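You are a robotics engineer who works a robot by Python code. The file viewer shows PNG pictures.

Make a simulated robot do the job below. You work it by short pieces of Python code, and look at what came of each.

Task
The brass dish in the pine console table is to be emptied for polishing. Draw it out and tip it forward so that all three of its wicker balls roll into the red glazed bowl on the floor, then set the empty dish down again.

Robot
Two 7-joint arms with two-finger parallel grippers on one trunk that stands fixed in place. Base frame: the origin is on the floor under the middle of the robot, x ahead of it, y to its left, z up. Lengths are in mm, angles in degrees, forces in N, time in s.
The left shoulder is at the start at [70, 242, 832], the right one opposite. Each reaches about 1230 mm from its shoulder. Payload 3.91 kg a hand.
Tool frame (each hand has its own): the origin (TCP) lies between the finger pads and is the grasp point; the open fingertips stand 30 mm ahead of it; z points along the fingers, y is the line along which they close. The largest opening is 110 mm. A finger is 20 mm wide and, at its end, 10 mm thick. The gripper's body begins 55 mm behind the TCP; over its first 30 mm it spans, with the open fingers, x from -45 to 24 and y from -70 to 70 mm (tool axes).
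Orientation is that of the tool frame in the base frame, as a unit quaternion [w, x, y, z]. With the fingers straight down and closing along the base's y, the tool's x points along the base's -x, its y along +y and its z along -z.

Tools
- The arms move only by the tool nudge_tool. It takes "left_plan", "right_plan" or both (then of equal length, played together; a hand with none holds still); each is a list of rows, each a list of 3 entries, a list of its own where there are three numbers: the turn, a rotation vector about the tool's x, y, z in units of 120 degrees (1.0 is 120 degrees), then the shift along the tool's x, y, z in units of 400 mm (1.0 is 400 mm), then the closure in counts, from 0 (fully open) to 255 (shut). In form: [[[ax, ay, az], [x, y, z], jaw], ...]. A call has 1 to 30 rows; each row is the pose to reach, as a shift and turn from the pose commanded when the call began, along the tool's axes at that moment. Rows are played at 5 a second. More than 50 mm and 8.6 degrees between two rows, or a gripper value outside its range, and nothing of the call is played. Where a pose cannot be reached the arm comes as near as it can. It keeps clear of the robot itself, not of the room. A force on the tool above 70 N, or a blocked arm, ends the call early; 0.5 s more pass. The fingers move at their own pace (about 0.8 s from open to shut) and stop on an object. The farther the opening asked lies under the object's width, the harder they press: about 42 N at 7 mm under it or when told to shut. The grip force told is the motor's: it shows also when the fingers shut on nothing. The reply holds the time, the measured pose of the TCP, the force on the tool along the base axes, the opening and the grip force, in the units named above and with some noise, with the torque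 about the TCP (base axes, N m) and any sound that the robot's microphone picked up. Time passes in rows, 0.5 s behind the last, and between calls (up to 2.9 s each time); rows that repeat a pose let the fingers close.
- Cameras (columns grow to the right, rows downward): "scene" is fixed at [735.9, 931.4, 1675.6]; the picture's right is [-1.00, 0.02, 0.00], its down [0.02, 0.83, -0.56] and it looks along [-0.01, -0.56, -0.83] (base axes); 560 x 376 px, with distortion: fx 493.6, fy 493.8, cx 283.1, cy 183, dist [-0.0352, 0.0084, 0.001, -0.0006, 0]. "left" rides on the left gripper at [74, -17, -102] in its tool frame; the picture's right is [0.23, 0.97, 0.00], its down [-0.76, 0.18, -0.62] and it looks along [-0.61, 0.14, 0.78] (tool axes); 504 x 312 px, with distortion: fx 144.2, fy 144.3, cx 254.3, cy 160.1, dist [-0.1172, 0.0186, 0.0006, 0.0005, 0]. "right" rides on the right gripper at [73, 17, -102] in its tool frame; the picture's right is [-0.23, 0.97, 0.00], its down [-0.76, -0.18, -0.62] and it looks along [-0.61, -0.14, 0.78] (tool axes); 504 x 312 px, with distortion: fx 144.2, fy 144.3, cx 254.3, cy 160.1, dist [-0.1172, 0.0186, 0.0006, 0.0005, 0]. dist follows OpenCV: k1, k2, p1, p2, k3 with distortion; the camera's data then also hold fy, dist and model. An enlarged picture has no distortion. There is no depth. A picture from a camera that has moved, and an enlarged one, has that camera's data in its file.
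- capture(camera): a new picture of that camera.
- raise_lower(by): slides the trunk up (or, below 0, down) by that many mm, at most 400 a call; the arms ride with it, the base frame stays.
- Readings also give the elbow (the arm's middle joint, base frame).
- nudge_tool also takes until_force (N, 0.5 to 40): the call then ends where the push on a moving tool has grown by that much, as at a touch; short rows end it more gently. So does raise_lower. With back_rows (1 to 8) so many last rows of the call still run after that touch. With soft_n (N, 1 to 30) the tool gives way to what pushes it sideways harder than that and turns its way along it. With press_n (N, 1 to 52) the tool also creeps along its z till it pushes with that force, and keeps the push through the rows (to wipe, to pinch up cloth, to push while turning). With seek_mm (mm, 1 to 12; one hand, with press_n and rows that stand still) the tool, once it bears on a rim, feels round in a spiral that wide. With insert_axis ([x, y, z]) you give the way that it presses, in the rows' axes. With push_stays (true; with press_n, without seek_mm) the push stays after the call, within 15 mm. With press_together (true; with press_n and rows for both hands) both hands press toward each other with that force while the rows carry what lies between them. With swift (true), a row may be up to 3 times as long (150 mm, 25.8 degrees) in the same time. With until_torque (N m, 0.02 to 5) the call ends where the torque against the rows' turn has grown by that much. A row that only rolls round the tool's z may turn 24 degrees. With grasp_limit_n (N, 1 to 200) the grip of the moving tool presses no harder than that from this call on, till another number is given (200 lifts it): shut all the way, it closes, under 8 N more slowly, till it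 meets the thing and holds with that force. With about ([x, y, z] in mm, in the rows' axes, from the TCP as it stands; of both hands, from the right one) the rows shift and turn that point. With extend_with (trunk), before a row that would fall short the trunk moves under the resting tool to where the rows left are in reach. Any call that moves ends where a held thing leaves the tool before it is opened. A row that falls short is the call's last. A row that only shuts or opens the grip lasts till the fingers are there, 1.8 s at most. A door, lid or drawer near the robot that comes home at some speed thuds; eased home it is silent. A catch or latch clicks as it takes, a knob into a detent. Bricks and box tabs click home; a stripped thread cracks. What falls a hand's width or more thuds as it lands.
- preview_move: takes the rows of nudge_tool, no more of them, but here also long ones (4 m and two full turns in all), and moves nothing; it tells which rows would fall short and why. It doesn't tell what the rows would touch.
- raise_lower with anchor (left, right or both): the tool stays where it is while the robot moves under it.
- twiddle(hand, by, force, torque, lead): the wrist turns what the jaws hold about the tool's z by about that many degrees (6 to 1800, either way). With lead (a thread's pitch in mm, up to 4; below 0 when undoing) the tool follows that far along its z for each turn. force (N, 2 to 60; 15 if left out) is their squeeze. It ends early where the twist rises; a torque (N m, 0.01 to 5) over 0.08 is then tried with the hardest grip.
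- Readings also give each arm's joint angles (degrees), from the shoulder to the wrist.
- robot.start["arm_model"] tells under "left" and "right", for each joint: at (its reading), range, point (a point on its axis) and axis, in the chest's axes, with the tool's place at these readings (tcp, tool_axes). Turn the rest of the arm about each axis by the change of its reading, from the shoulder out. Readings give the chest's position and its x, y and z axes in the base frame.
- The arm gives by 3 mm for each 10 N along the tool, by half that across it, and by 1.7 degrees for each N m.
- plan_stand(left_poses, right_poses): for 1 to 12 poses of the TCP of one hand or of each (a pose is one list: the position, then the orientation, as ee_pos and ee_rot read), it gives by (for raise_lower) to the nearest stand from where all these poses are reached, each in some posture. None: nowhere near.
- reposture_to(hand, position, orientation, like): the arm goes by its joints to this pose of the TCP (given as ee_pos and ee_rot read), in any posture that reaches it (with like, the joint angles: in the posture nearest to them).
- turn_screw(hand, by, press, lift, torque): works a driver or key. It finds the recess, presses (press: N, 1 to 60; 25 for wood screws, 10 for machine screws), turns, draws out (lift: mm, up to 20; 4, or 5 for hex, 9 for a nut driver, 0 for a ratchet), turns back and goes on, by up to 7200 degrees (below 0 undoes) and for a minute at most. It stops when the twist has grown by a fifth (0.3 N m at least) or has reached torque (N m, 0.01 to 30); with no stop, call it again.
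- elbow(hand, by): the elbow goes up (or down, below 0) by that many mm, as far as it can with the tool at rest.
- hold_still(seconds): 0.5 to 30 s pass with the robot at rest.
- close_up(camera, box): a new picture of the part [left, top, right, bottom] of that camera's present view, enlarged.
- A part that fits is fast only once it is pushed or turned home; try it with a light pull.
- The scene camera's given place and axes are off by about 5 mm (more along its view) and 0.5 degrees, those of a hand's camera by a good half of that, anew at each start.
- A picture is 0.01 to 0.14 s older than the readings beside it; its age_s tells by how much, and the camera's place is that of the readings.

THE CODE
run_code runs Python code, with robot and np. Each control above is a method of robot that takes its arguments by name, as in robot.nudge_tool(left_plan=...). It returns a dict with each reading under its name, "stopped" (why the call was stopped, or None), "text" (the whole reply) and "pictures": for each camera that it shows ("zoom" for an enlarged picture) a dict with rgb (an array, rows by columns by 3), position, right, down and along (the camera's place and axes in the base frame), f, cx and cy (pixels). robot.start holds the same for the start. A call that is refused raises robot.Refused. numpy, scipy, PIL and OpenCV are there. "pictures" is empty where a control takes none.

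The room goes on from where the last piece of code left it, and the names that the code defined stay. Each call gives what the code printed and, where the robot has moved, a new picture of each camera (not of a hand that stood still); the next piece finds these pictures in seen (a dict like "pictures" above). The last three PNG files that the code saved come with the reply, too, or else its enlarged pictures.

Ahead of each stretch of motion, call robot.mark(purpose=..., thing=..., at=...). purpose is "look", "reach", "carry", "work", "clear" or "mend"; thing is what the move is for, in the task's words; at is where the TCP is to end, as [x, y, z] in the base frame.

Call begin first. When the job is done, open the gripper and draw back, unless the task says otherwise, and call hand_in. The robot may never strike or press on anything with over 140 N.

Request:
begin()

```text
The code runs in /workdir/runs/start0.
t: 0.0
left_ee_pos: [815.9, 268.3, 527.4]
left_ee_rot: [0.0, -0.001, 1.0, 0.001]
left_ft_force: [-0.6, 0.1, -0.2]
left_torque: [-0.01, 0.01, -0.01]
left_width: 110.0
left_gripper_force: 0.0
left_joint angles: [45.5, 32.8, -34.6, 96.4, 52.5, -115.5, 36.3]
left_elbow: [426.3, 517.1, 525.4]
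right_ee_pos: [551.9, -322.9, 505.3]
right_ee_rot: [0.0, -0.001, 1.0, 0.0]
right_ft_force: [-0.5, -0.2, -0.1]
right_torque: [0.01, -0.02, 0.04]
right_width: 109.9
right_gripper_force: 0.2
right_joint angles: [25.7, 57.8, -31.7, 130.9, 66.0, -106.7, 53.0]
right_elbow: [231.6, -691.1, 571.8]
trunk travel left (down, up): [-277.0, 663.0]
chest position: [7.2, -0.9, 831.1]
chest axes: [[1.0, 0.0002, -0.0081], [-0.0002, 1.0, 0.0011], [0.0081, -0.0011, 1.0]]
at 0 s; pictures: scene, right, left
```

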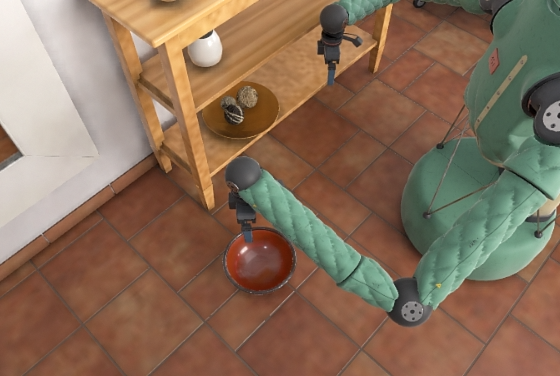

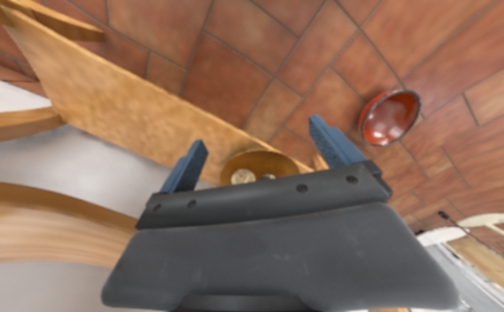

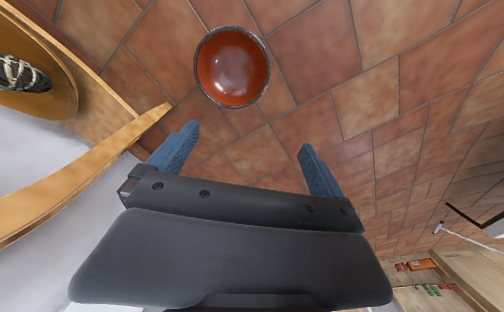

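```python
from PIL import Image
import cv2
print(robot.start.keys())
for k,p in robot.start['pictures'].items():
    print(k,{a:(b if a!='rgb' else b.shape) for a,b in p.items()})
print(robot.start['arm_model'])
z1=robot.close_up(camera='scene',box=[180,60,300,150])
z2=robot.close_up(camera='scene',box=[200,210,320,305])
z3=robot.close_up(camera='scene',box=[80,0,420,230])
for z in (z1,z2,z3):
    p=z['pictures']['zoom']
    print({a:(b if a!='rgb' else b.shape) for a,b in p.items()})
```

```text
dict_keys(['stopped', 'text', 't', 'left_ee_pos', 'left_ee_rot', 'left_ft_force', 'left_torque', 'left_width', 'left_gripper_force', 'left_joint angles', 'left_elbow', 'right_ee_pos', 'right_ee_rot', 'right_ft_force', 'right_torque', 'right_width', 'right_gripper_force', 'right_joint angles', 'right_elbow', 'trunk travel left (down, up)', 'chest position', 'chest axes', 'pictures', 'arm_model'])
scene {'position': array([ 735.9,  931.4, 1675.6]), 'right': array([-0.9998,  0.0197,  0.    ]), 'down': array([ 0.0163,  0.8283, -0.5601]), 'along': array([-0.011 , -0.56  , -0.8284]), 'f': 493.6, 'cx': 283.1, 'cy': 183.0, 'fy': 493.8, 'dist': array([-0.0352,  0.0084,  0.001 , -0.0006,  0.    ]), 'model': 'radial', 'age_s': 0.029, 'rgb': (376, 560, 3)}
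right {'position': array([ 479.3, -307.1,  609.3]), 'right': array([ 2.261e-01,  9.741e-01, -7.000e-04]), 'down': array([ 0.7628, -0.1767,  0.622 ]), 'along': array([ 0.6058, -0.1412, -0.783 ]), 'f': 144.2, 'cx': 254.3, 'cy': 160.1, 'fy': 144.3, 'dist': array([-0.1172,  0.0186,  0.0006,  0.0005,  0.    ]), 'model': 'radial', 'age_s': 0.023, 'rgb': (312, 504, 3)}
left {'position': array([741.2, 249.4, 628.7]), 'right': array([-0.2288,  0.9734,  0.0011]), 'down': array([0.762 , 0.1784, 0.6225]), 'along': array([ 0.6058,  0.1432, -0.7826]), 'f': 144.2, 'cx': 254.3, 'cy': 160.1, 'fy': 144.3, 'dist': array([-0.1172,  0.0186,  0.0006,  0.0005,  0.    ]), 'model': 'radial', 'age_s': 0.017, 'rgb': (312, 504, 3)}
{'left': {'at': [45.49, 32.76, -34.6, 96.39, 52.52, -115.46, 36.33], 'range': [[-66.0, 170.0], [-23.0, 147.0], [-147.0, 147.0], [2.0, 144.0], [-164.0, 164.0], [-115.0, 115.0], [-172.0, 172.0]], 'point': [[63.3, 156.8, 1.1], [63.3, 243.4, 1.0], [161.4, 331.1, -94.0], [419.6, 518.0, -301.5], [560.3, 450.6, -251.0], [805.1, 269.2, -101.2], [805.9, 269.2, -156.2]], 'axis': [[0.0, -1.0, 0.0011], [0.6952, 0.0008, 0.7188], [-0.6044, -0.5405, 0.5852], [-0.0746, -0.6929, -0.7171], [-0.7209, 0.5344, -0.4413], [-0.5922, -0.8057, -0.0082], [-0.0152, 0.0009, 0.9999]], 'slides': [False, False, False, False, False, False, False], 'tcp': [807.9, 269.0, -291.2], 'tool_axes': [[-0.9999, -0.0003, -0.0152], [-0.0003, 1.0, -0.0009], [0.0152, -0.0009, -0.9999]]}, 'right': {'at': [25.71, 57.76, -31.74, 130.91, 65.95, -106.68, 53.02], 'range': [[-66.0, 170.0], [-23.0, 147.0], [-147.0, 147.0], [2.0, 144.0], [-164.0, 164.0], [-115.0, 115.0], [-172.0, 172.0]], 'point': [[63.3, -155.0, 1.4], [63.3, -241.6, 1.5], [101.5, -378.9, -76.0], [226.2, -688.9, -257.8], [347.3, -583.4, -224.8], [541.2, -323.3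, -124.9], [542.0, -323.4, -179.9]], 'axis': [[0.0, -1.0, 0.0011], [-0.8975, -0.0005, -0.4411], [0.2353, -0.8463, -0.4779], [0.1548, -0.4527, 0.8781], [0.5711, 0.7663, 0.2944], [0.7993, -0.6008, 0.0134], [0.0154, -0.0018, -0.9999]], 'slides': [False, False, False, False, False, False, False], 'tcp': [544.1, -323.6, -314.8], 'tool_axes': [[-0.9999, -0.0008, -0.0154], [-0.0008, 1.0, -0.0019], [0.0154, -0.0018, -0.9999]]}}
{'position': array([ 735.9,  931.4, 1675.6]), 'right': array([-0.9998,  0.0197,  0.    ]), 'down': array([ 0.0163,  0.8283, -0.5601]), 'along': array([-0.011 , -0.56  , -0.8284]), 'f': 2047.3, 'cx': 459.3, 'cy': 512.2, 'age_s': 0.029, 'rgb': (375, 560, 3)}
{'position': array([ 735.9,  931.4, 1675.6]), 'right': array([-0.9998,  0.0197,  0.    ]), 'down': array([ 0.0163,  0.8283, -0.5601]), 'along': array([-0.011 , -0.56  , -0.8284]), 'f': 1946.5, 'cx': 371.2, 'cy': -106.5, 'age_s': 0.029, 'rgb': (375, 560, 3)}
{'position': array([ 735.9,  931.4, 1675.6]), 'right': array([-0.9998,  0.0197,  0.    ]), 'down': array([ 0.0163,  0.8283, -0.5601]), 'along': array([-0.011 , -0.56  , -0.8284]), 'f': 798.1, 'cx': 334.1, 'cy': 299.1, 'age_s': 0.029, 'rgb': (375, 560, 3)}
at 0 s; pictures: 002_zoom.png, 003_zoom.png, 004_zoom.png
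```

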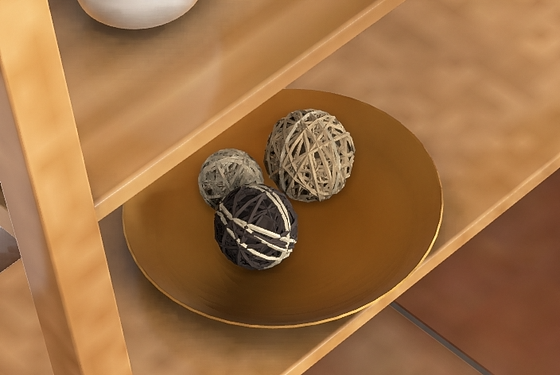

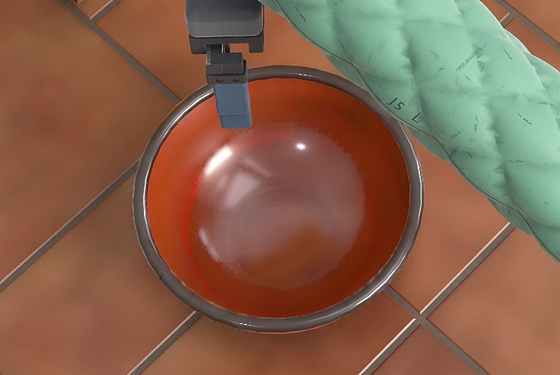

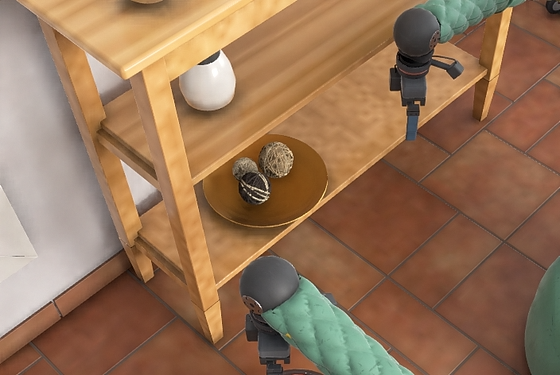

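```python
Z={}
Z['s_dish']=z1['pictures']['zoom'];Z['s_bowl']=z2['pictures']['zoom'];Z['s_tab']=z3['pictures']['zoom']
def zoom(name,cam,box,scale=1):
    p=robot.close_up(camera=cam,box=box)['pictures']['zoom']
    Z[name]=p
    print(name,{a:(b if a!='rgb' else b.shape) for a,b in p.items()})
    im=Image.fromarray(p['rgb'])
    im=im.resize((im.width*scale,im.height*scale),Image.LANCZOS)
    im.save(name+'.png')
    return p
zoom('l_dish','left',[0,0,190,170],2)
zoom('l_bowl','left',[170,15,290,120],2)
zoom('r_dish','right',[190,120,340,200],2)
```

```text
l_dish {'position': array([741.2, 249.4, 628.7]), 'right': array([-0.2288,  0.9734,  0.0011]), 'down': array([0.762 , 0.1784, 0.6225]), 'along': array([ 0.6058,  0.1432, -0.7826]), 'f': 217.2, 'cx': 529.3, 'cy': 295.3, 'age_s': 0.017, 'rgb': (313, 504, 3)}
l_bowl {'position': array([741.2, 249.4, 628.7]), 'right': array([-0.2288,  0.9734,  0.0011]), 'down': array([0.762 , 0.1784, 0.6225]), 'along': array([ 0.6058,  0.1432, -0.7826]), 'f': 341.6, 'cx': 322.3, 'cy': 408.6, 'age_s': 0.017, 'rgb': (313, 504, 3)}
r_dish {'position': array([ 479.3, -307.1,  609.3]), 'right': array([ 2.261e-01,  9.741e-01, -7.000e-04]), 'down': array([ 0.7628, -0.1767,  0.622 ]), 'along': array([ 0.6058, -0.1412, -0.783 ]), 'f': 463.1, 'cx': 213.7, 'cy': 156.8, 'age_s': 0.023, 'rgb': (313, 504, 3)}
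at 0 s; pictures: l_dish.png, l_bowl.png, r_dish.png
```

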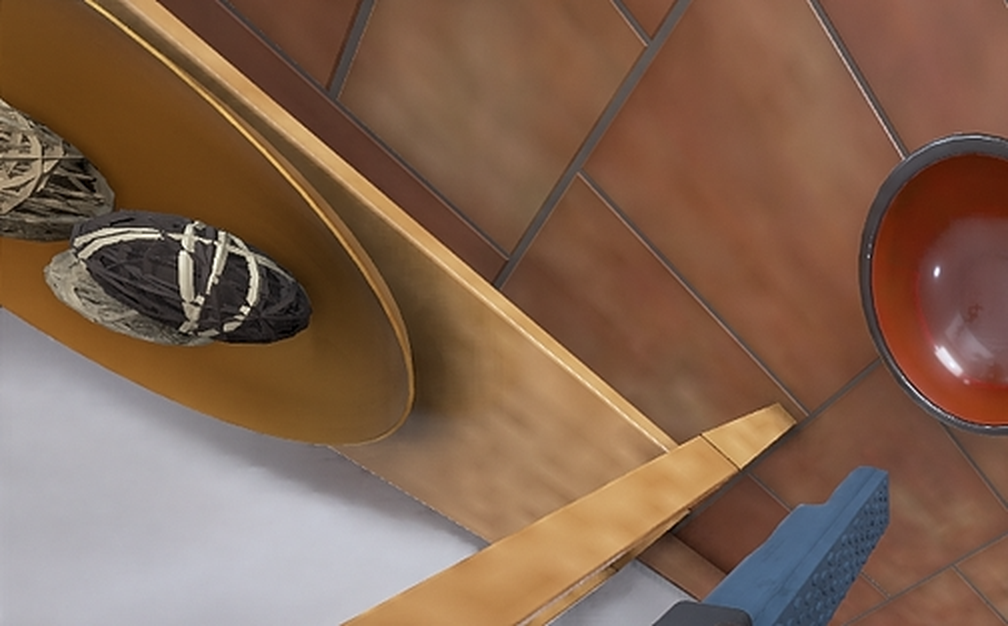

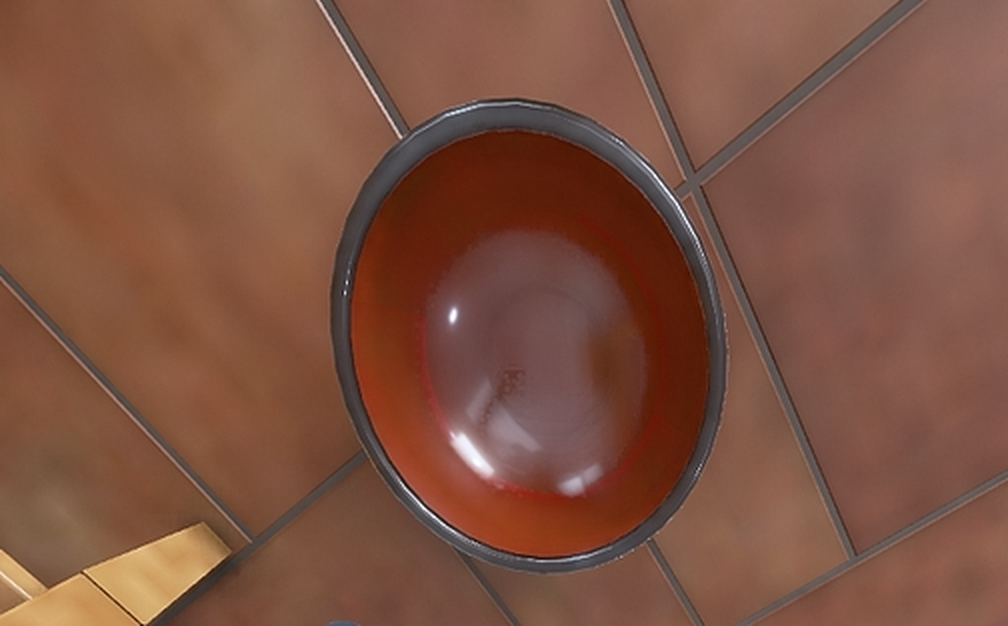

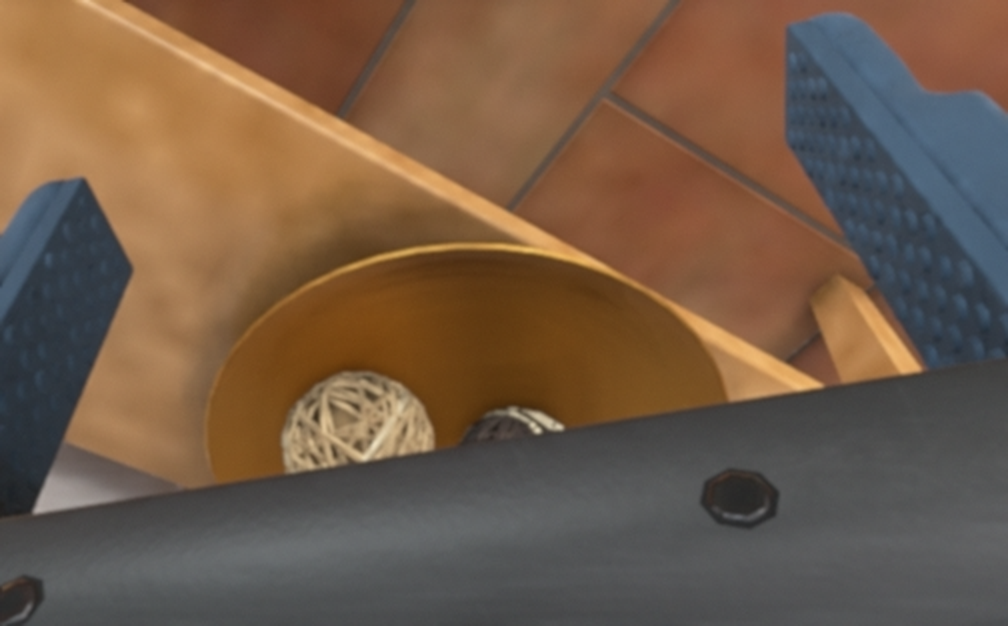

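```python
def save(name,scale=2):
    im=Image.fromarray(Z[name]['rgb']); im.resize((im.width*scale,im.height*scale),Image.LANCZOS).save(name+'.png')
save('s_dish');save('s_bowl')
zoom('s_leg','scene',[110,60,290,220],2)
```

```text
s_leg {'position': array([ 735.9,  931.4, 1675.6]), 'right': array([-0.9998,  0.0197,  0.    ]), 'down': array([ 0.0163,  0.8283, -0.5601]), 'along': array([-0.011 , -0.56  , -0.8284]), 'f': 1151.5, 'cx': 474.9, 'cy': 288.8, 'age_s': 0.029, 'rgb': (375, 560, 3)}
at 0 s; pictures: s_dish.png, s_bowl.png, s_leg.png
```

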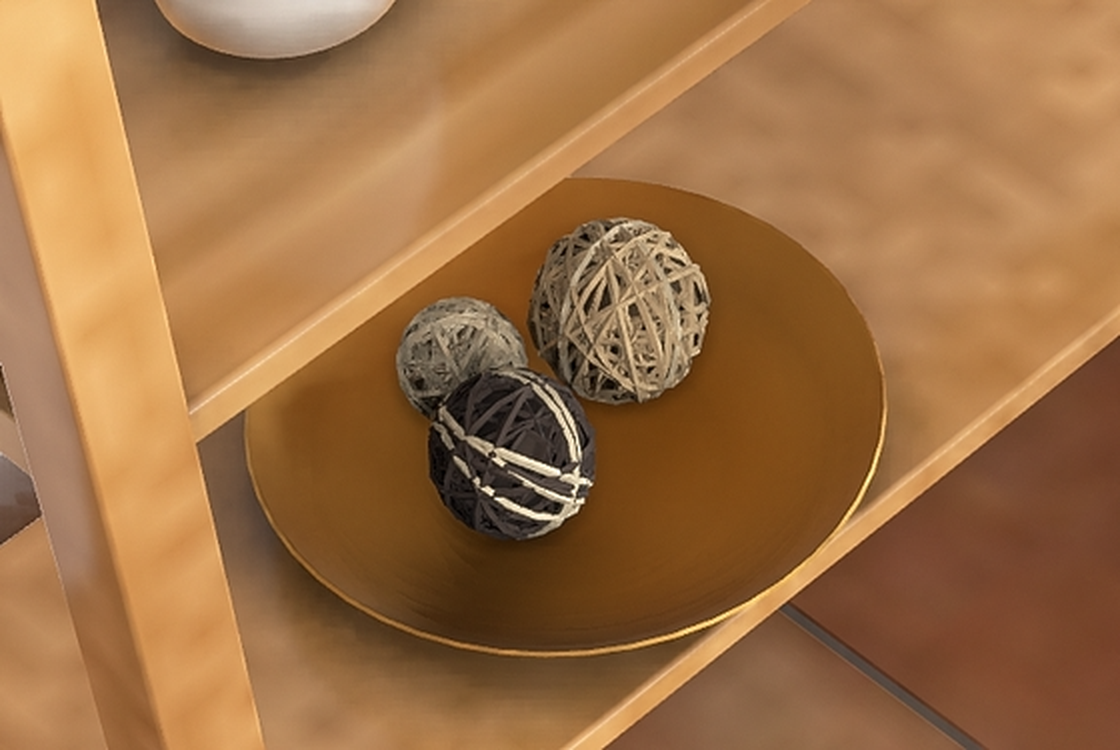

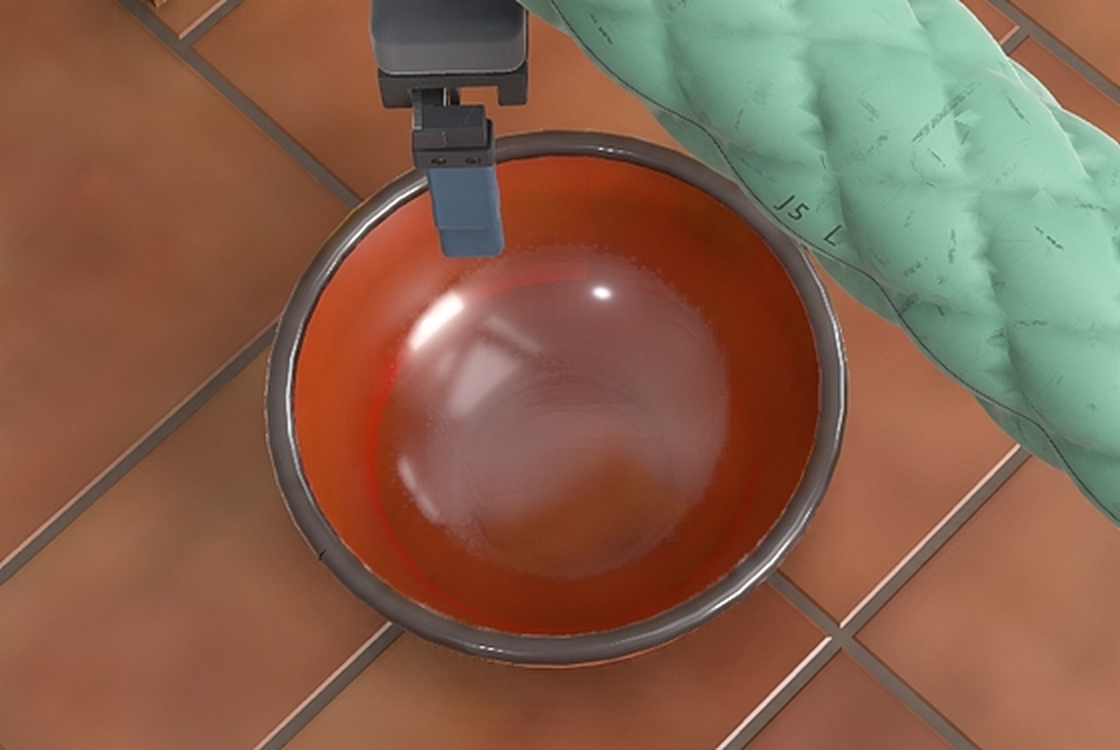

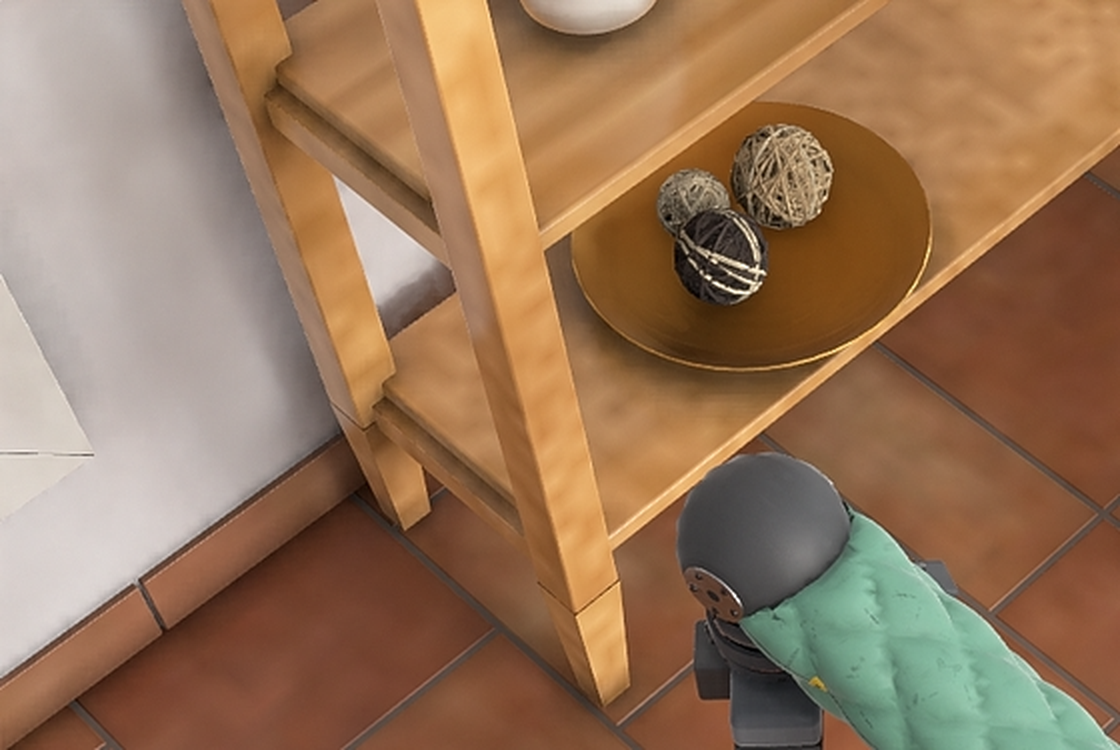

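```python
from scipy.optimize import least_squares
from scipy.spatial.transform import Rotation as Rot
np.set_printoptions(precision=2,suppress=True,linewidth=150)
def ray(p,u,v,s=1):
    u=(u+0.5)/s-0.5; v=(v+0.5)/s-0.5
    if 'dist' in p:
        K=np.array([[p['f'],0,p['cx']],[0,p['fy'],p['cy']],[0,0,1]])
        x,y=cv2.undistortPointsIter(np.array([[[u,v]]],float),K,np.array(p['dist']),None,None,(3,100,1e-9))[0,0]
    else:
        x=(u-p['cx'])/p['f'];y=(v-p['cy'])/p['f']
    d=p['along']+x*p['right']+y*p['down']
    return np.array(p['position'],float),d/np.linalg.norm(d)
def onz(p,u,v,z,s=1):
    o,d=ray(p,u,v,s); return o+d*(z-o[2])/d[2]
def proj(p,X,s=1):
    X=np.atleast_2d(X)-p['position']
    x=X@p['right']/(X@p['along']);y=X@p['down']/(X@p['along'])
    if 'dist' in p:
        k1,k2,p1,p2,k3=p['dist'];r2=x*x+y*y;k=1+k1*r2+k2*r2*r2
        x,y=x*k+2*p1*x*y+p2*(r2+2*x*x),y*k+p1*(r2+2*y*y)+2*p2*x*y
    return (np.c_[x*p['f']+p['cx'],y*p.get('fy',p['f'])+p['cy']]+0.5)*s-0.5
def tri(*rays):
    A=np.zeros((3,3));b=np.zeros(3)
    for o,d in rays:
        M=np.eye(3)-np.outer(d,d);A+=M;b+=M@o
    X=np.linalg.solve(A,b)
    return X,[round(float(np.linalg.norm(np.cross(X-o,d))),1) for o,d in rays]
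def fitcirc(obs,x0,z=None):
    def res(x):
        r=[]
        for p,pts,s in obs:
            for u,v in pts:
                P=onz(p,u,v,x[2] if z is None else z,s); r.append(np.hypot(*(P[:2]-x[:2]))-x[3])
        return np.array(r)
    s=least_squares(res,x0); return s.x,s.fun
dish_s=[(570,177),(650,182),(750,214),(830,273),(872,335),(887,410),(878,465),(850,522),(800,570),(740,611),(660,643),(550,657),(450,646),(370,614),(300,563),(260,502),(245,440)]
dish_l=[(102,0),(160,50),(225,105),(290,170),(350,245),(395,315),(412,370),(413,400),(400,430),(360,445),(300,440),(200,412),(100,364),(0,308)]
dish_r=[(214,480),(205,430),(215,378),(255,320),(330,271),(400,250),(470,243),(540,249),(620,275),(690,328),(727,395)]
print(fitcirc([(Z['s_dish'],dish_s,2),(Z['l_dish'],dish_l,2)],[900,-200,200,160]))
print(fitcirc([(Z['s_dish'],dish_s,2),(Z['r_dish'],dish_r,2)],[900,-200,200,160]))
print(fitcirc([(Z['l_dish'],dish_l,2),(Z['r_dish'],dish_r,2)],[900,-200,200,160]))
print(fitcirc([(Z['s_dish'],dish_s,2),(Z['l_dish'],dish_l,2),(Z['r_dish'],dish_r,2)],[900,-200,200,160]))
bowl_s=[(560,130),(640,139),(720,171),(820,275),(848,380),(830,490),(770,580),(680,641),(560,666),(450,647),(360,595),(295,510),(266,400),(285,305),(340,222),(410,168)]
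bowl_l=[(500,99),(580,110),(650,155),(705,240),(727,350),(715,450),(670,525),(600,567),(540,573),(460,552),(390,495),(345,400),(331,300),(350,205),(400,137),(450,107)]
print(fitcirc([(Z['s_bowl'],bowl_s,2),(Z['l_bowl'],bowl_l,2)],[800,200,100,130]))
# floor check points
print(tri(ray(Z['s_bowl'],841,635,2),ray(Z['l_bowl'],692,186,2)))
print(tri(ray(Z['s_leg'],617,729,2),ray(Z['l_bowl'],251,543,2)))
```

```text
(array([ 879.9 , -403.17,  229.04,  155.61]), array([-1.41, -0.47, -0.39, -0.94, -0.65, -0.65, -0.55, -0.34, -2.88, -2.87, -2.83, -3.84, -4.  , -5.41, -5.34, -6.12, -6.23,  3.15,  1.28,  3.25,
        3.99,  2.91,  4.38,  3.18,  3.8 ,  5.54,  4.47,  1.47,  2.85,  0.82,  3.83]))
(array([ 871.37, -379.18,  252.25,  150.1 ]), array([ 4.32,  3.59,  1.3 , -1.54, -2.78, -3.89, -4.18, -4.02, -6.14, -5.39, -4.14, -3.19, -1.34, -0.86,  1.13,  1.86,  2.79, -8.4 , -5.56, -1.83,
        2.04,  4.94,  5.92,  6.61,  6.89,  6.28,  3.87,  1.75]))
(array([ 874.18, -376.03,  244.92,  151.96]), array([-0.44, -2.33, -0.54,  0.1 , -0.96,  0.51, -0.5 ,  0.25,  2.19,  1.53, -0.96,  0.84, -0.81,  2.26, -3.61, -2.5 , -0.57,  1.24,  2.18,  1.98,
        1.83,  1.55,  0.64, -1.45, -2.42]))
(array([ 874.17, -381.52,  244.57,  151.51]), array([ 8.41,  8.08,  5.8 ,  2.32,  0.1 , -2.42, -3.87, -5.  , -8.41, -8.82, -8.64, -8.61, -7.1 , -6.49, -3.91, -2.26, -0.22,  3.26,  1.83,  4.11,
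        5.2 ,  4.48,  5.99,  4.64,  4.94,  6.  ,  3.99, -0.02, -0.25, -3.33, -1.22, -8.43, -7.01, -4.37, -1.35,  1.19,  2.25,  3.29,  4.14,  4.54,
        3.69,  3.48]))
(array([805.3 , 191.99, 114.46, 126.28]), array([ 2.45,  3.16,  3.97,  4.19,  3.8 ,  4.43,  4.52,  3.79,  1.68, -0.54, -2.02, -3.28, -1.38, -0.23,  0.79,  1.86, -5.1 , -3.59, -2.07, -2.5 ,
       -3.57, -0.41,  1.32,  0.66, -0.35,  1.7 ,  2.54, -2.43, -3.22, -2.67, -3.52, -3.99]))
(array([684.1 , 269.2 ,  14.02]), [5.3, 5.3])
(array([992.12, -35.94,  28.63]), [0.8, 0.8])
at 0 s; pictures: none, as the robot has not moved
```

```python
def ortho(p,z,xr,yr,res=1.0):
    # picture: right = -x, down = +y (as scene)
    xs=np.arange(xr[1],xr[0],-res);ys=np.arange(yr[0],yr[1],res)
    X,Y=np.meshgrid(xs,ys);P=np.c_[X.ravel(),Y.ravel(),np.full(X.size,z)]
    uv=proj(p,P).astype(np.float32)
    uv[((P-p['position'])@p['along'])<=0]=-10
    return cv2.remap(p['rgb'],uv[:,0].reshape(X.shape),uv[:,1].reshape(X.shape),cv2.INTER_CUBIC)
zoom('s_floor','scene',[250,90,420,230],2)
zoom('r_floor','right',[200,0,430,160],2)
zoom('s_top','scene',[80,0,260,120],2)
```

```text
s_floor {'position': array([ 735.9,  931.4, 1675.6]), 'right': array([-1.  ,  0.02,  0.  ]), 'down': array([ 0.02,  0.83, -0.56]), 'along': array([-0.01, -0.56, -0.83]), 'f': 1318.9, 'cx': 140.4, 'cy': 249.6, 'age_s': 0.029, 'rgb': (375, 560, 3)}
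r_floor {'position': array([ 479.3, -307.1,  609.3]), 'right': array([ 0.23,  0.97, -0.  ]), 'down': array([ 0.76, -0.18,  0.62]), 'along': array([ 0.61, -0.14, -0.78]), 'f': 232.8, 'cx': 131.6, 'cy': 312.7, 'age_s': 0.023, 'rgb': (313, 504, 3)}
s_top {'position': array([ 735.9,  931.4, 1675.6]), 'right': array([-1.  ,  0.02,  0.  ]), 'down': array([ 0.02,  0.83, -0.56]), 'along': array([-0.01, -0.56, -0.83]), 'f': 1518.4, 'cx': 631.0, 'cy': 569.2, 'age_s': 0.029, 'rgb': (375, 560, 3)}
at 0 s; pictures: s_floor.png, r_floor.png, s_top.png
```

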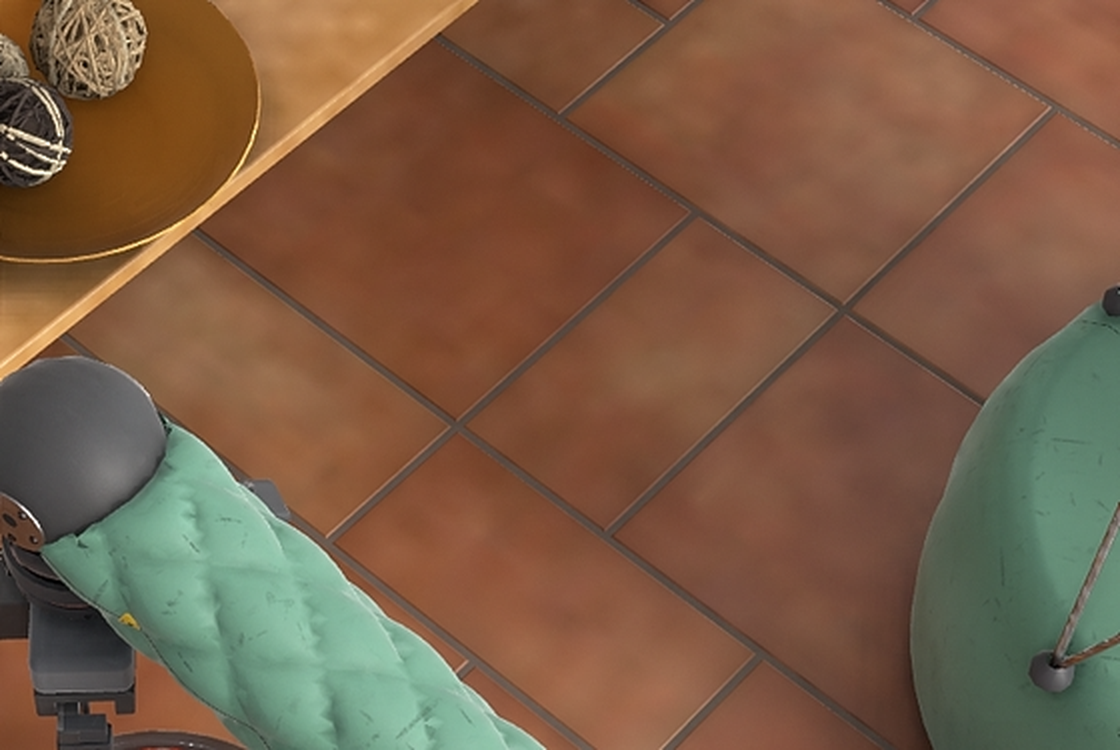

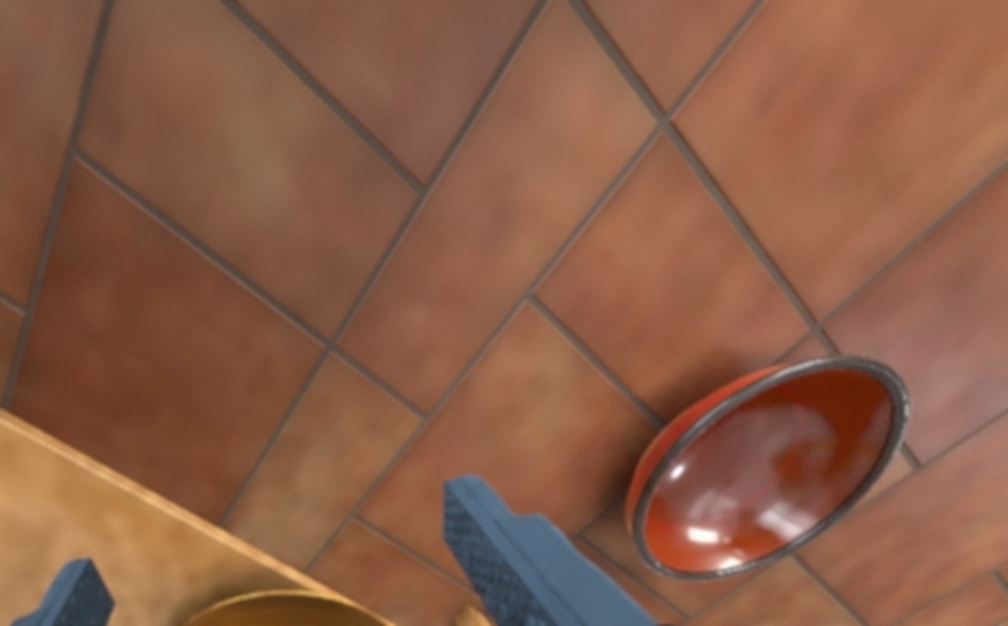

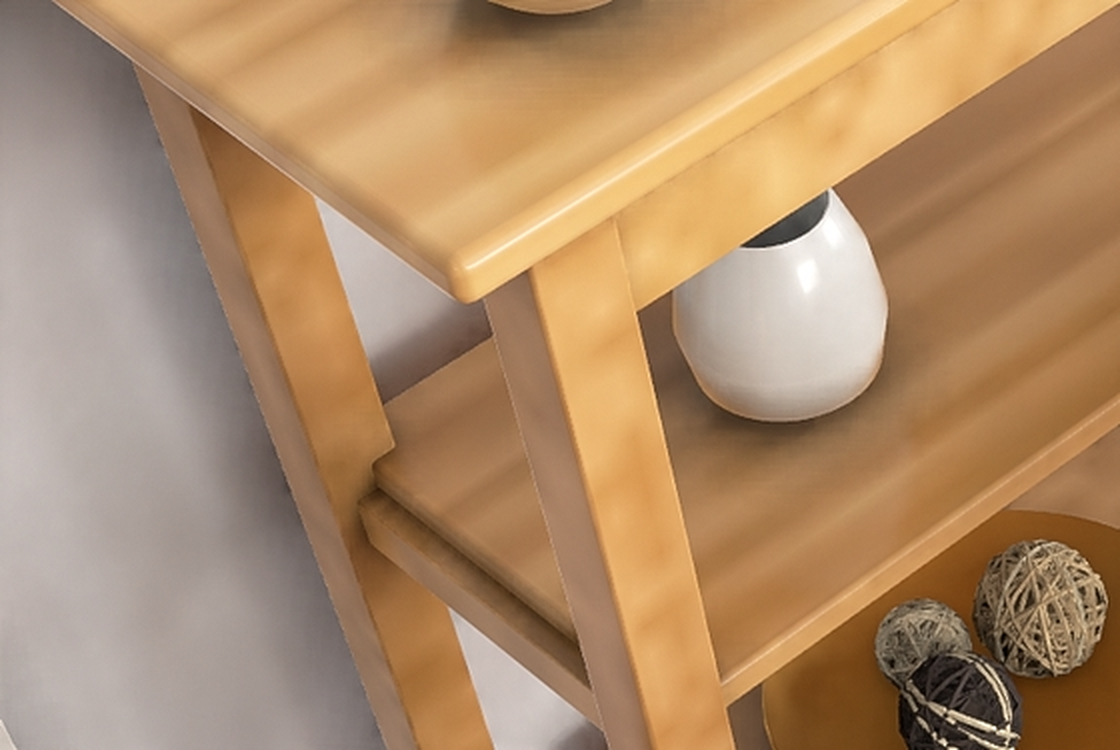

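```python
L={'s_floor':[(457,427),(696,213),(562,116),(843,311),(608,535),(759,655),(331,542),(469,663)],
's_bowl':[(841,635),(181,42),(1027,27)],'s_leg':[(617,729),(499,630)],
'r_floor':[(331,347),(74,150),(27,313),(423,193),(427,419),(530,295),(666,122),(817,329),(353,515),(917,467)],
'r_dish':[(606,94)],
'l_bowl':[(692,186),(251,543),(855,558)],'l_dish':[(651,45),(578,172),(808,420),(334,97)]}
for k,v in L.items():
    for u in v: print(k,u,onz(Z[k],*u,0,2))
a=[ortho(robot.start['pictures'][k],0,(300,1100),(-600,500),2) for k in ('scene','left','right')]
Image.fromarray(np.hstack(a)).save('o.png')
```

```text
s_floor (457, 427) [ 575.04 -267.16    0.  ]
s_floor (696, 213) [ 364.87 -480.93    0.  ]
s_floor (562, 116) [ 467.23 -590.45    0.  ]
s_floor (843, 311) [ 257.52 -375.91    0.  ]
s_floor (608, 535) [ 466.07 -164.04    0.  ]
s_floor (759, 655) [364.16 -56.14   0.  ]
s_floor (331, 542) [ 676.72 -161.84    0.  ]
s_floor (469, 663) [578.38 -53.53  -0.  ]
s_bowl (841, 635) [678.34 262.83   0.  ]
s_bowl (181, 42) [996.19 -53.98   0.  ]
s_bowl (1027, 27) [574.8  -54.33   0.  ]
s_leg (617, 729) [996.92 -53.66   0.  ]
s_leg (499, 630) [1105.06 -154.81    0.  ]
r_floor (331, 347) [ 575.02 -251.51    0.  ]
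r_floor (74, 150) [ 365.04 -460.65    0.  ]
r_floor (27, 313) [ 468.25 -569.8     0.  ]
r_floor (423, 193) [ 467.63 -147.62    0.  ]
r_floor (427, 419) [ 678.33 -146.69    0.  ]
r_floor (530, 295) [575.26 -37.86  -0.  ]
r_floor (666, 122) [469.1   65.86   0.  ]
r_floor (817, 329) [679.6  275.67   0.  ]
r_floor (353, 515) [ 785.15 -249.71    0.  ]
r_floor (917, 467) [884.61 479.34   0.  ]
r_dish (606, 94) [ 785.61 -249.44    0.  ]
l_bowl (692, 186) [688.21 270.26   0.  ]
l_bowl (251, 543) [1003.62  -48.69    0.  ]
l_bowl (855, 558) [892.9  480.45   0.  ]
l_dish (651, 45) [ 686.13 -150.23    0.  ]
l_dish (578, 172) [ 797.53 -253.31    0.  ]
l_dish (808, 420) [1008.91  -49.98    0.  ]
l_dish (334, 97) [ 792.17 -460.19    0.  ]
at 0 s; pictures: o.png
```

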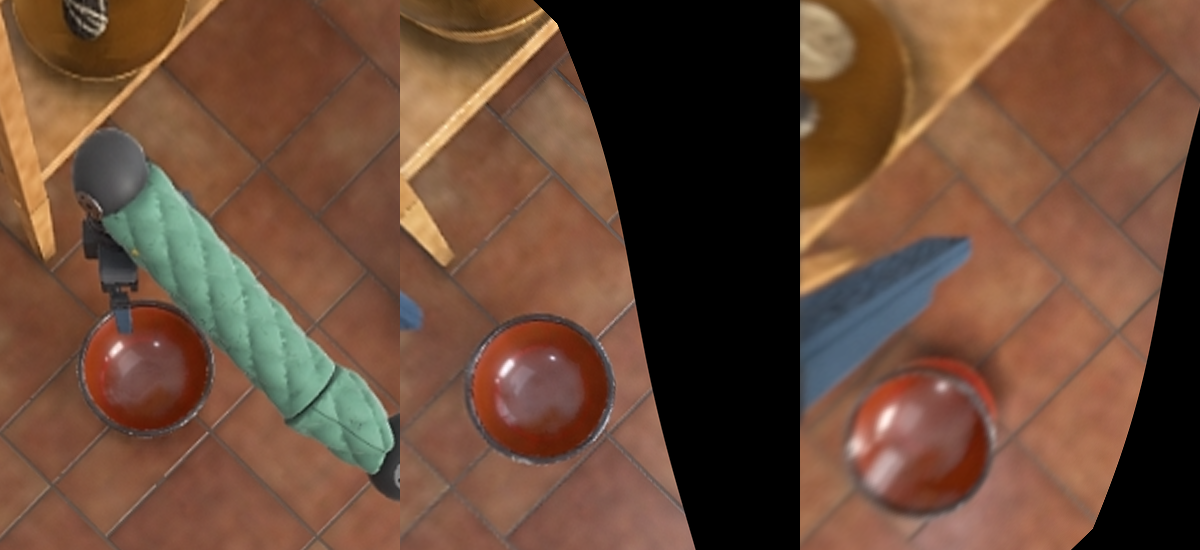

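```python
print(proj(Z['s_bowl'],[[825.9,333.3,497.4],[805.9,333.3,497.4]],2))
zoom('s_rh','scene',[305,30,370,95],2)
print(proj(Z['s_rh'],[[561.9,-257.9,475.3],[541.9,-257.9,475.3]],2))
zoom('r_left','right',[0,0,220,312],2)
im=Image.fromarray(robot.start['pictures']['right']['rgb']);im.resize((1512,936),Image.LANCZOS).save('r_full.png')
```

```text
[[440.47 280.74]
 [499.94 279.69]]
s_rh {'position': array([ 735.9,  931.4, 1675.6]), 'right': array([-1.  ,  0.02,  0.  ]), 'down': array([ 0.02,  0.83, -0.56]), 'along': array([-0.01, -0.56, -0.83]), 'f': 2819.3, 'cx': -32.4, 'cy': 878.5, 'age_s': 0.029, 'rgb': (375, 560, 3)}
[[446.34 686.78]
 [514.09 685.82]]
r_left {'position': array([ 479.3, -307.1,  609.3]), 'right': array([ 0.23,  0.97, -0.  ]), 'down': array([ 0.76, -0.18,  0.62]), 'along': array([ 0.61, -0.14, -0.78]), 'f': 117.8, 'cx': 300.8, 'cy': 160.8, 'age_s': 0.023, 'rgb': (313, 504, 3)}
at 0 s; pictures: s_rh.png, r_left.png, r_full.png
```

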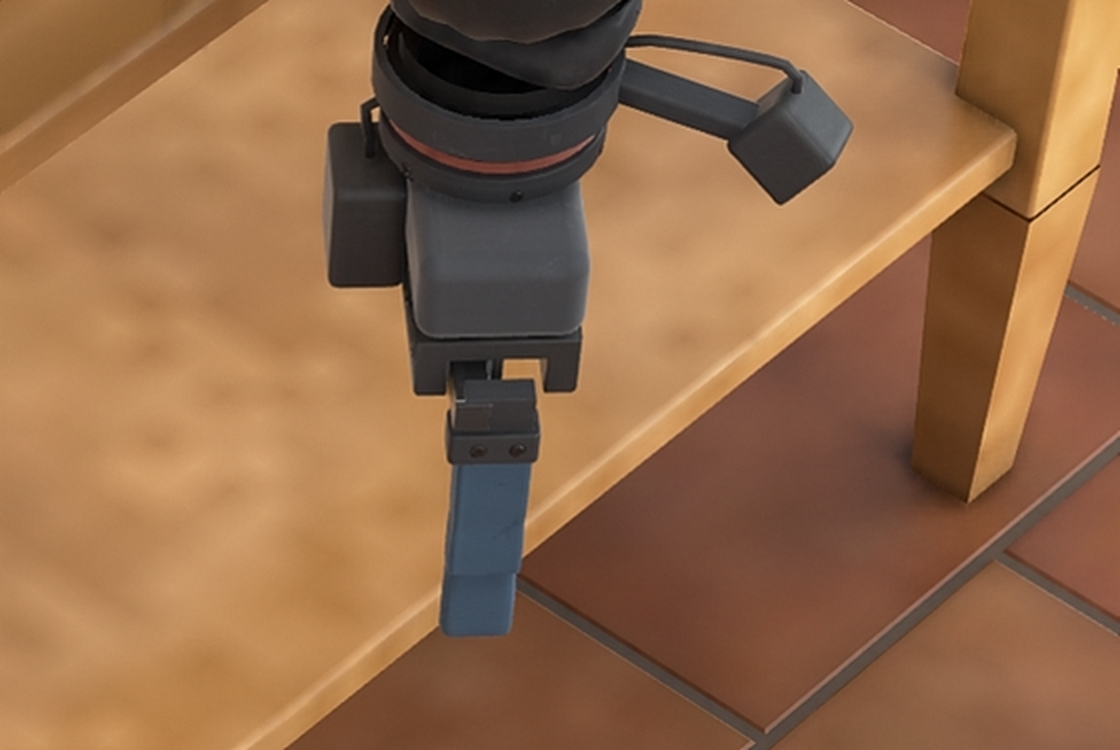

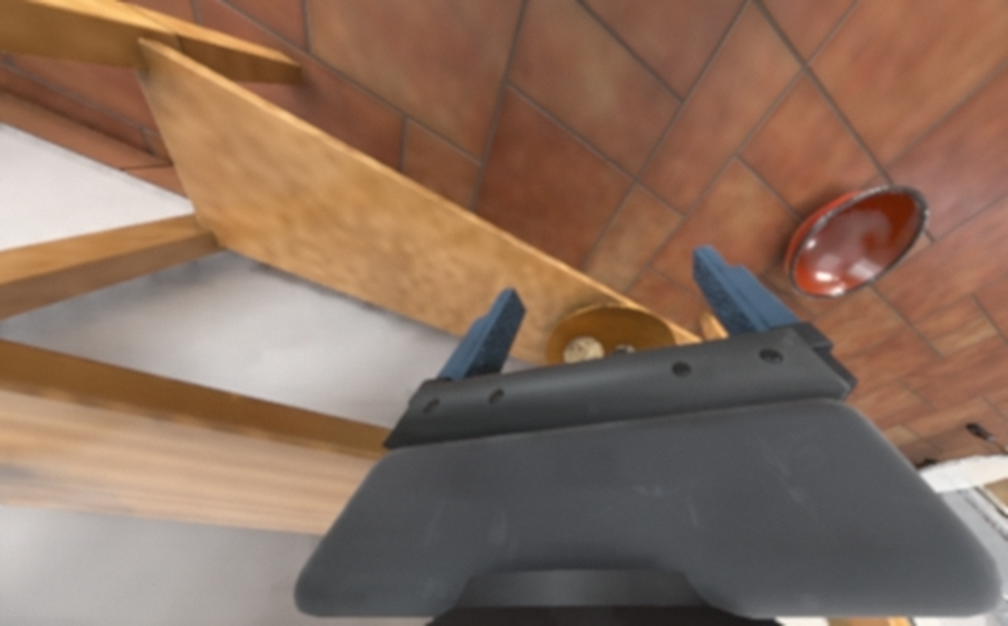

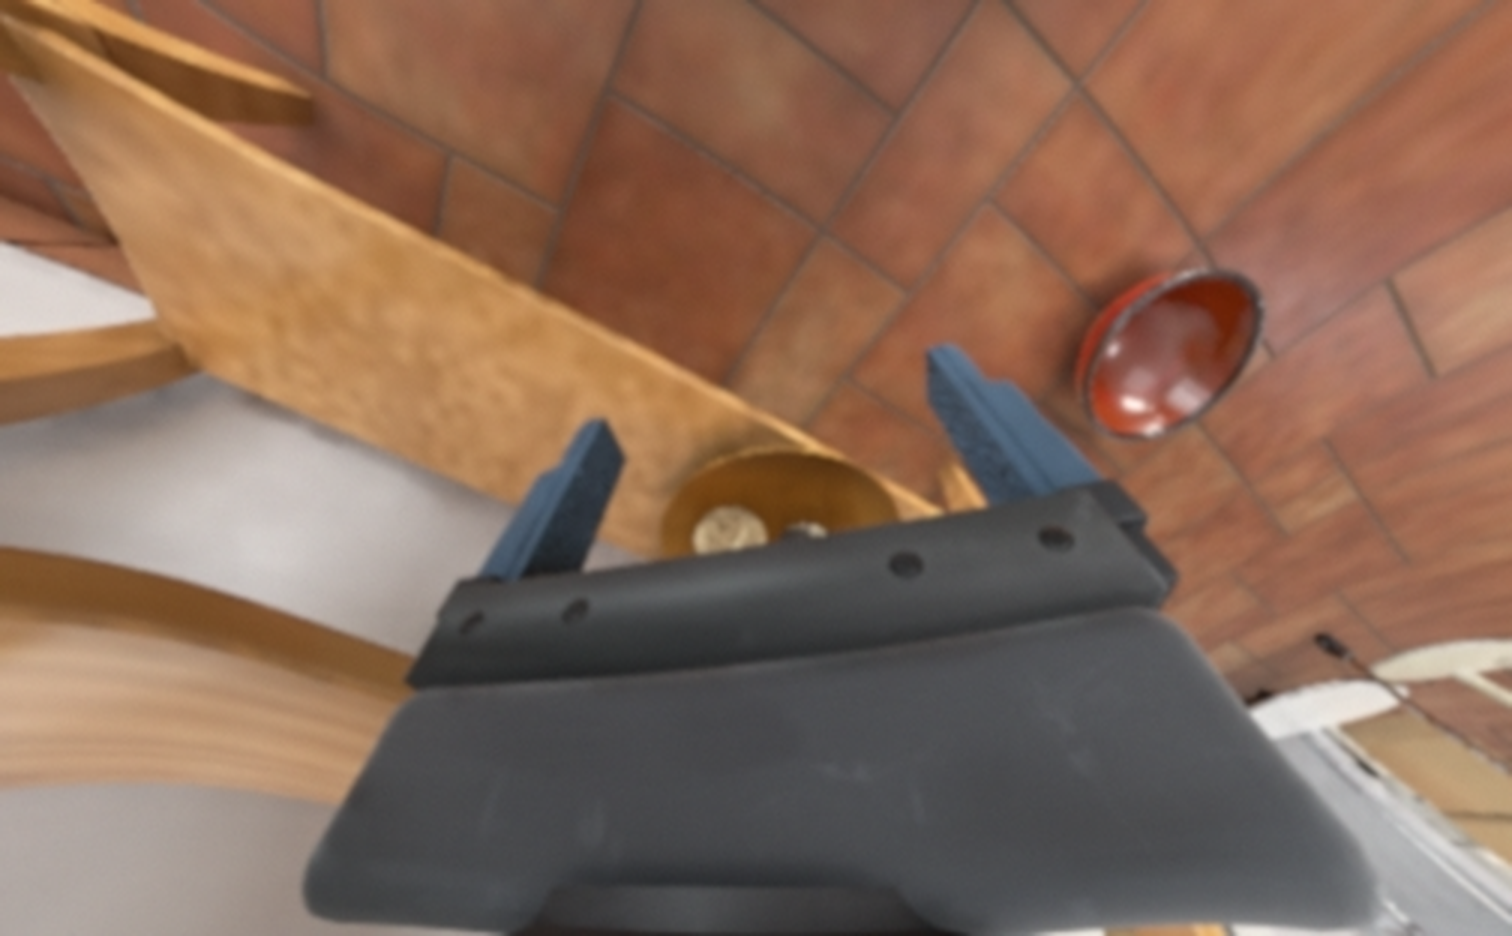

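```python
def corr(p,c):
    q=dict(p);B=np.c_[p['right'],p['down'],p['along']]
    B2=B@Rot.from_rotvec(np.radians(c[:3])).as_matrix()
    q['right'],q['down'],q['along']=B2.T; q['position']=p['position']+B@c[3:6]; return q
floor=[[('s_floor',457,427),('r_floor',331,347)],[('s_floor',696,213),('r_floor',74,150)],[('s_floor',562,116),('r_floor',27,313)],
[('s_floor',608,535),('r_floor',423,193)],[('s_floor',331,542),('r_floor',427,419),('l_dish',651,45)],[('s_bowl',1027,27),('r_floor',530,295)],
[('s_bowl',841,635),('r_floor',817,329),('l_bowl',692,186)],[('s_bowl',181,42),('l_bowl',251,543)],[('r_dish',606,94),('l_dish',575,170)],[('r_floor',917,467),('l_bowl',855,558)]]
bowl_r=[(840,355),(890,370),(911,410),(895,460),(850,512),(790,553),(700,580),(655,570),(634,530),(645,480),(690,427),(770,374)]
circ={'dish':[('s_dish',dish_s),('l_dish',dish_l),('r_dish',dish_r)],'bowl':[('s_bowl',bowl_s),('l_bowl',bowl_l),('r_floor',bowl_r)]}
known=[('s_bowl',(473.5,256.5),[815.9,333.3,497.4]),('s_rh',(476,635),[551.9,-257.9,475.3])]
# shelf top front edge (highlight line)
edge=[('s_dish',(575,738)),('s_dish',(1110,318)),('s_leg',(612,537)),('s_rh',(1008,136)),('s_rh',(250,738)),('l_dish',(672,455)),('l_dish',(400,220)),('l_dish',(150,5)),('r_dish',(85,2)),('r_dish',(500,218)),('r_dish',(805,387))]
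def unpack(x):
    return {'s':x[0:6],'l':x[6:12],'r':x[12:18]}
def res(x,verbose=False):
    C=unpack(x);P={k:corr(v,C[k[0]]) for k,v in Z.items()}
    r=list(x[0:3]/0.35)+list(x[3:6]/np.array([4,4,7]))+list(x[6:9]/0.25)+list(x[9:12]/2.5)+list(x[12:15]/0.25)+list(x[15:18]/2.5)
    for f in floor:
        pts=np.array([onz(P[k],u,v,0,2)[:2] for k,u,v in f]);d=(pts-pts.mean(0)).ravel();r+=list(d/1.2)
        if verbose:print('floor',d)
    for i,n in enumerate(['dish','bowl']):
        c=x[18+4*i:22+4*i]
        for k,pts in circ[n]:
            d=np.array([np.hypot(*(onz(P[k],u,v,c[2],2)[:2]-c[:2]))-c[3] for u,v in pts]);r+=list(d/(1.5 if i==0 else 3))
            if verbose:print(n,k,d)
    for k,uv,X in known:
        o,d=ray(P[k],*uv,2);e=np.cross(X-o,d);r+=list(e/1.5)
        if verbose:print('known',e)
    th,d0,z=x[26:29];n=np.array([np.cos(np.radians(th)),np.sin(np.radians(th)),0])
    d=np.array([onz(P[k],*uv,z,2)@n-d0 for k,uv in edge]);r+=list(d/2)
    if verbose:print('edge',d)
    return np.array(r)
x0=np.r_[np.zeros(18),874,-380,245,151,805,190,115,126,-45,730,200]
sol=least_squares(res,x0);X=sol.x;res(X,True);print(X)
print(np.sqrt(np.diag(np.linalg.inv(sol.jac.T@sol.jac))))
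C=unpack(X);P={k:corr(v,C[k[0]]) for k,v in Z.items()}
```

```text
floor [ 0.06  0.92 -0.06 -0.92]
floor [ 0.36  0.47 -0.36 -0.47]
floor [-0.65  0.57  0.65 -0.57]
floor [-0.09  0.39  0.09 -0.39]
floor [-1.19  0.51  0.8   0.09  0.39 -0.59]
floor [ 0.25 -0.64 -0.25  0.64]
floor [ 0.05 -0.4  -0.05  1.44 -0.   -1.05]
floor [-0.25  1.34  0.25 -1.34]
floor [-1.28  1.14  1.28 -1.14]
floor [ 0.36 -1.44 -0.36  1.44]
dish s_dish [-0.02  0.28 -0.16 -0.81 -0.34  0.02  0.44  1.01 -1.11 -0.71 -0.21 -0.57 -0.11 -0.94 -0.33 -0.78 -0.8 ]
dish l_dish [ 2.21 -0.23  1.    1.12 -0.36  0.9  -0.22  0.45  2.18  1.09 -1.83 -0.16 -1.18  2.97]
dish r_dish [ 0.33 -0.48 -0.17  0.18  0.12 -0.41 -0.55 -0.53 -0.61 -1.05  0.36]
bowl s_bowl [-1.42 -1.57 -1.41 -1.54 -1.53 -0.08  1.02  1.39  0.52 -0.65 -1.34 -2.13 -0.35  0.16  0.11  0.03]
bowl l_bowl [-0.74  0.54  1.55  0.2  -2.15 -0.14  0.6  -0.77 -1.93  0.63  2.52 -1.11 -0.57  1.01  0.73  0.42]
bowl r_floor [-0.74 -3.6  -0.2   2.86  3.    1.37 -0.37 -0.81 -0.58  4.66  2.06  0.33]
known [ 0.4   0.3  -0.13]
known [-0.95 -0.35  0.5 ]
edge [ 3.73  0.73  0.29  1.33  2.36  4.28 -1.91 -4.72 -0.37 -4.12 -1.59]
[  -0.27    0.01    0.33   -0.53    3.64    7.9     0.54    0.27    0.21    0.91    0.83   -0.98   -0.19    0.08    0.07   -0.62   -1.22    0.44
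  873.83 -376.66  239.49  150.05  804.26  194.01   97.94  128.85  -44.9   771.18  183.69]
[0.1  0.11 0.13 3.01 2.83 3.72 0.15 0.13 0.13 1.67 1.72 1.55 0.16 0.12 0.12 1.65 1.55 1.58 1.44 1.67 1.3  0.43 1.62 1.61 1.2  0.55 0.18 3.07 4.02]
at 0 s; pictures: none, as the robot has not moved
```

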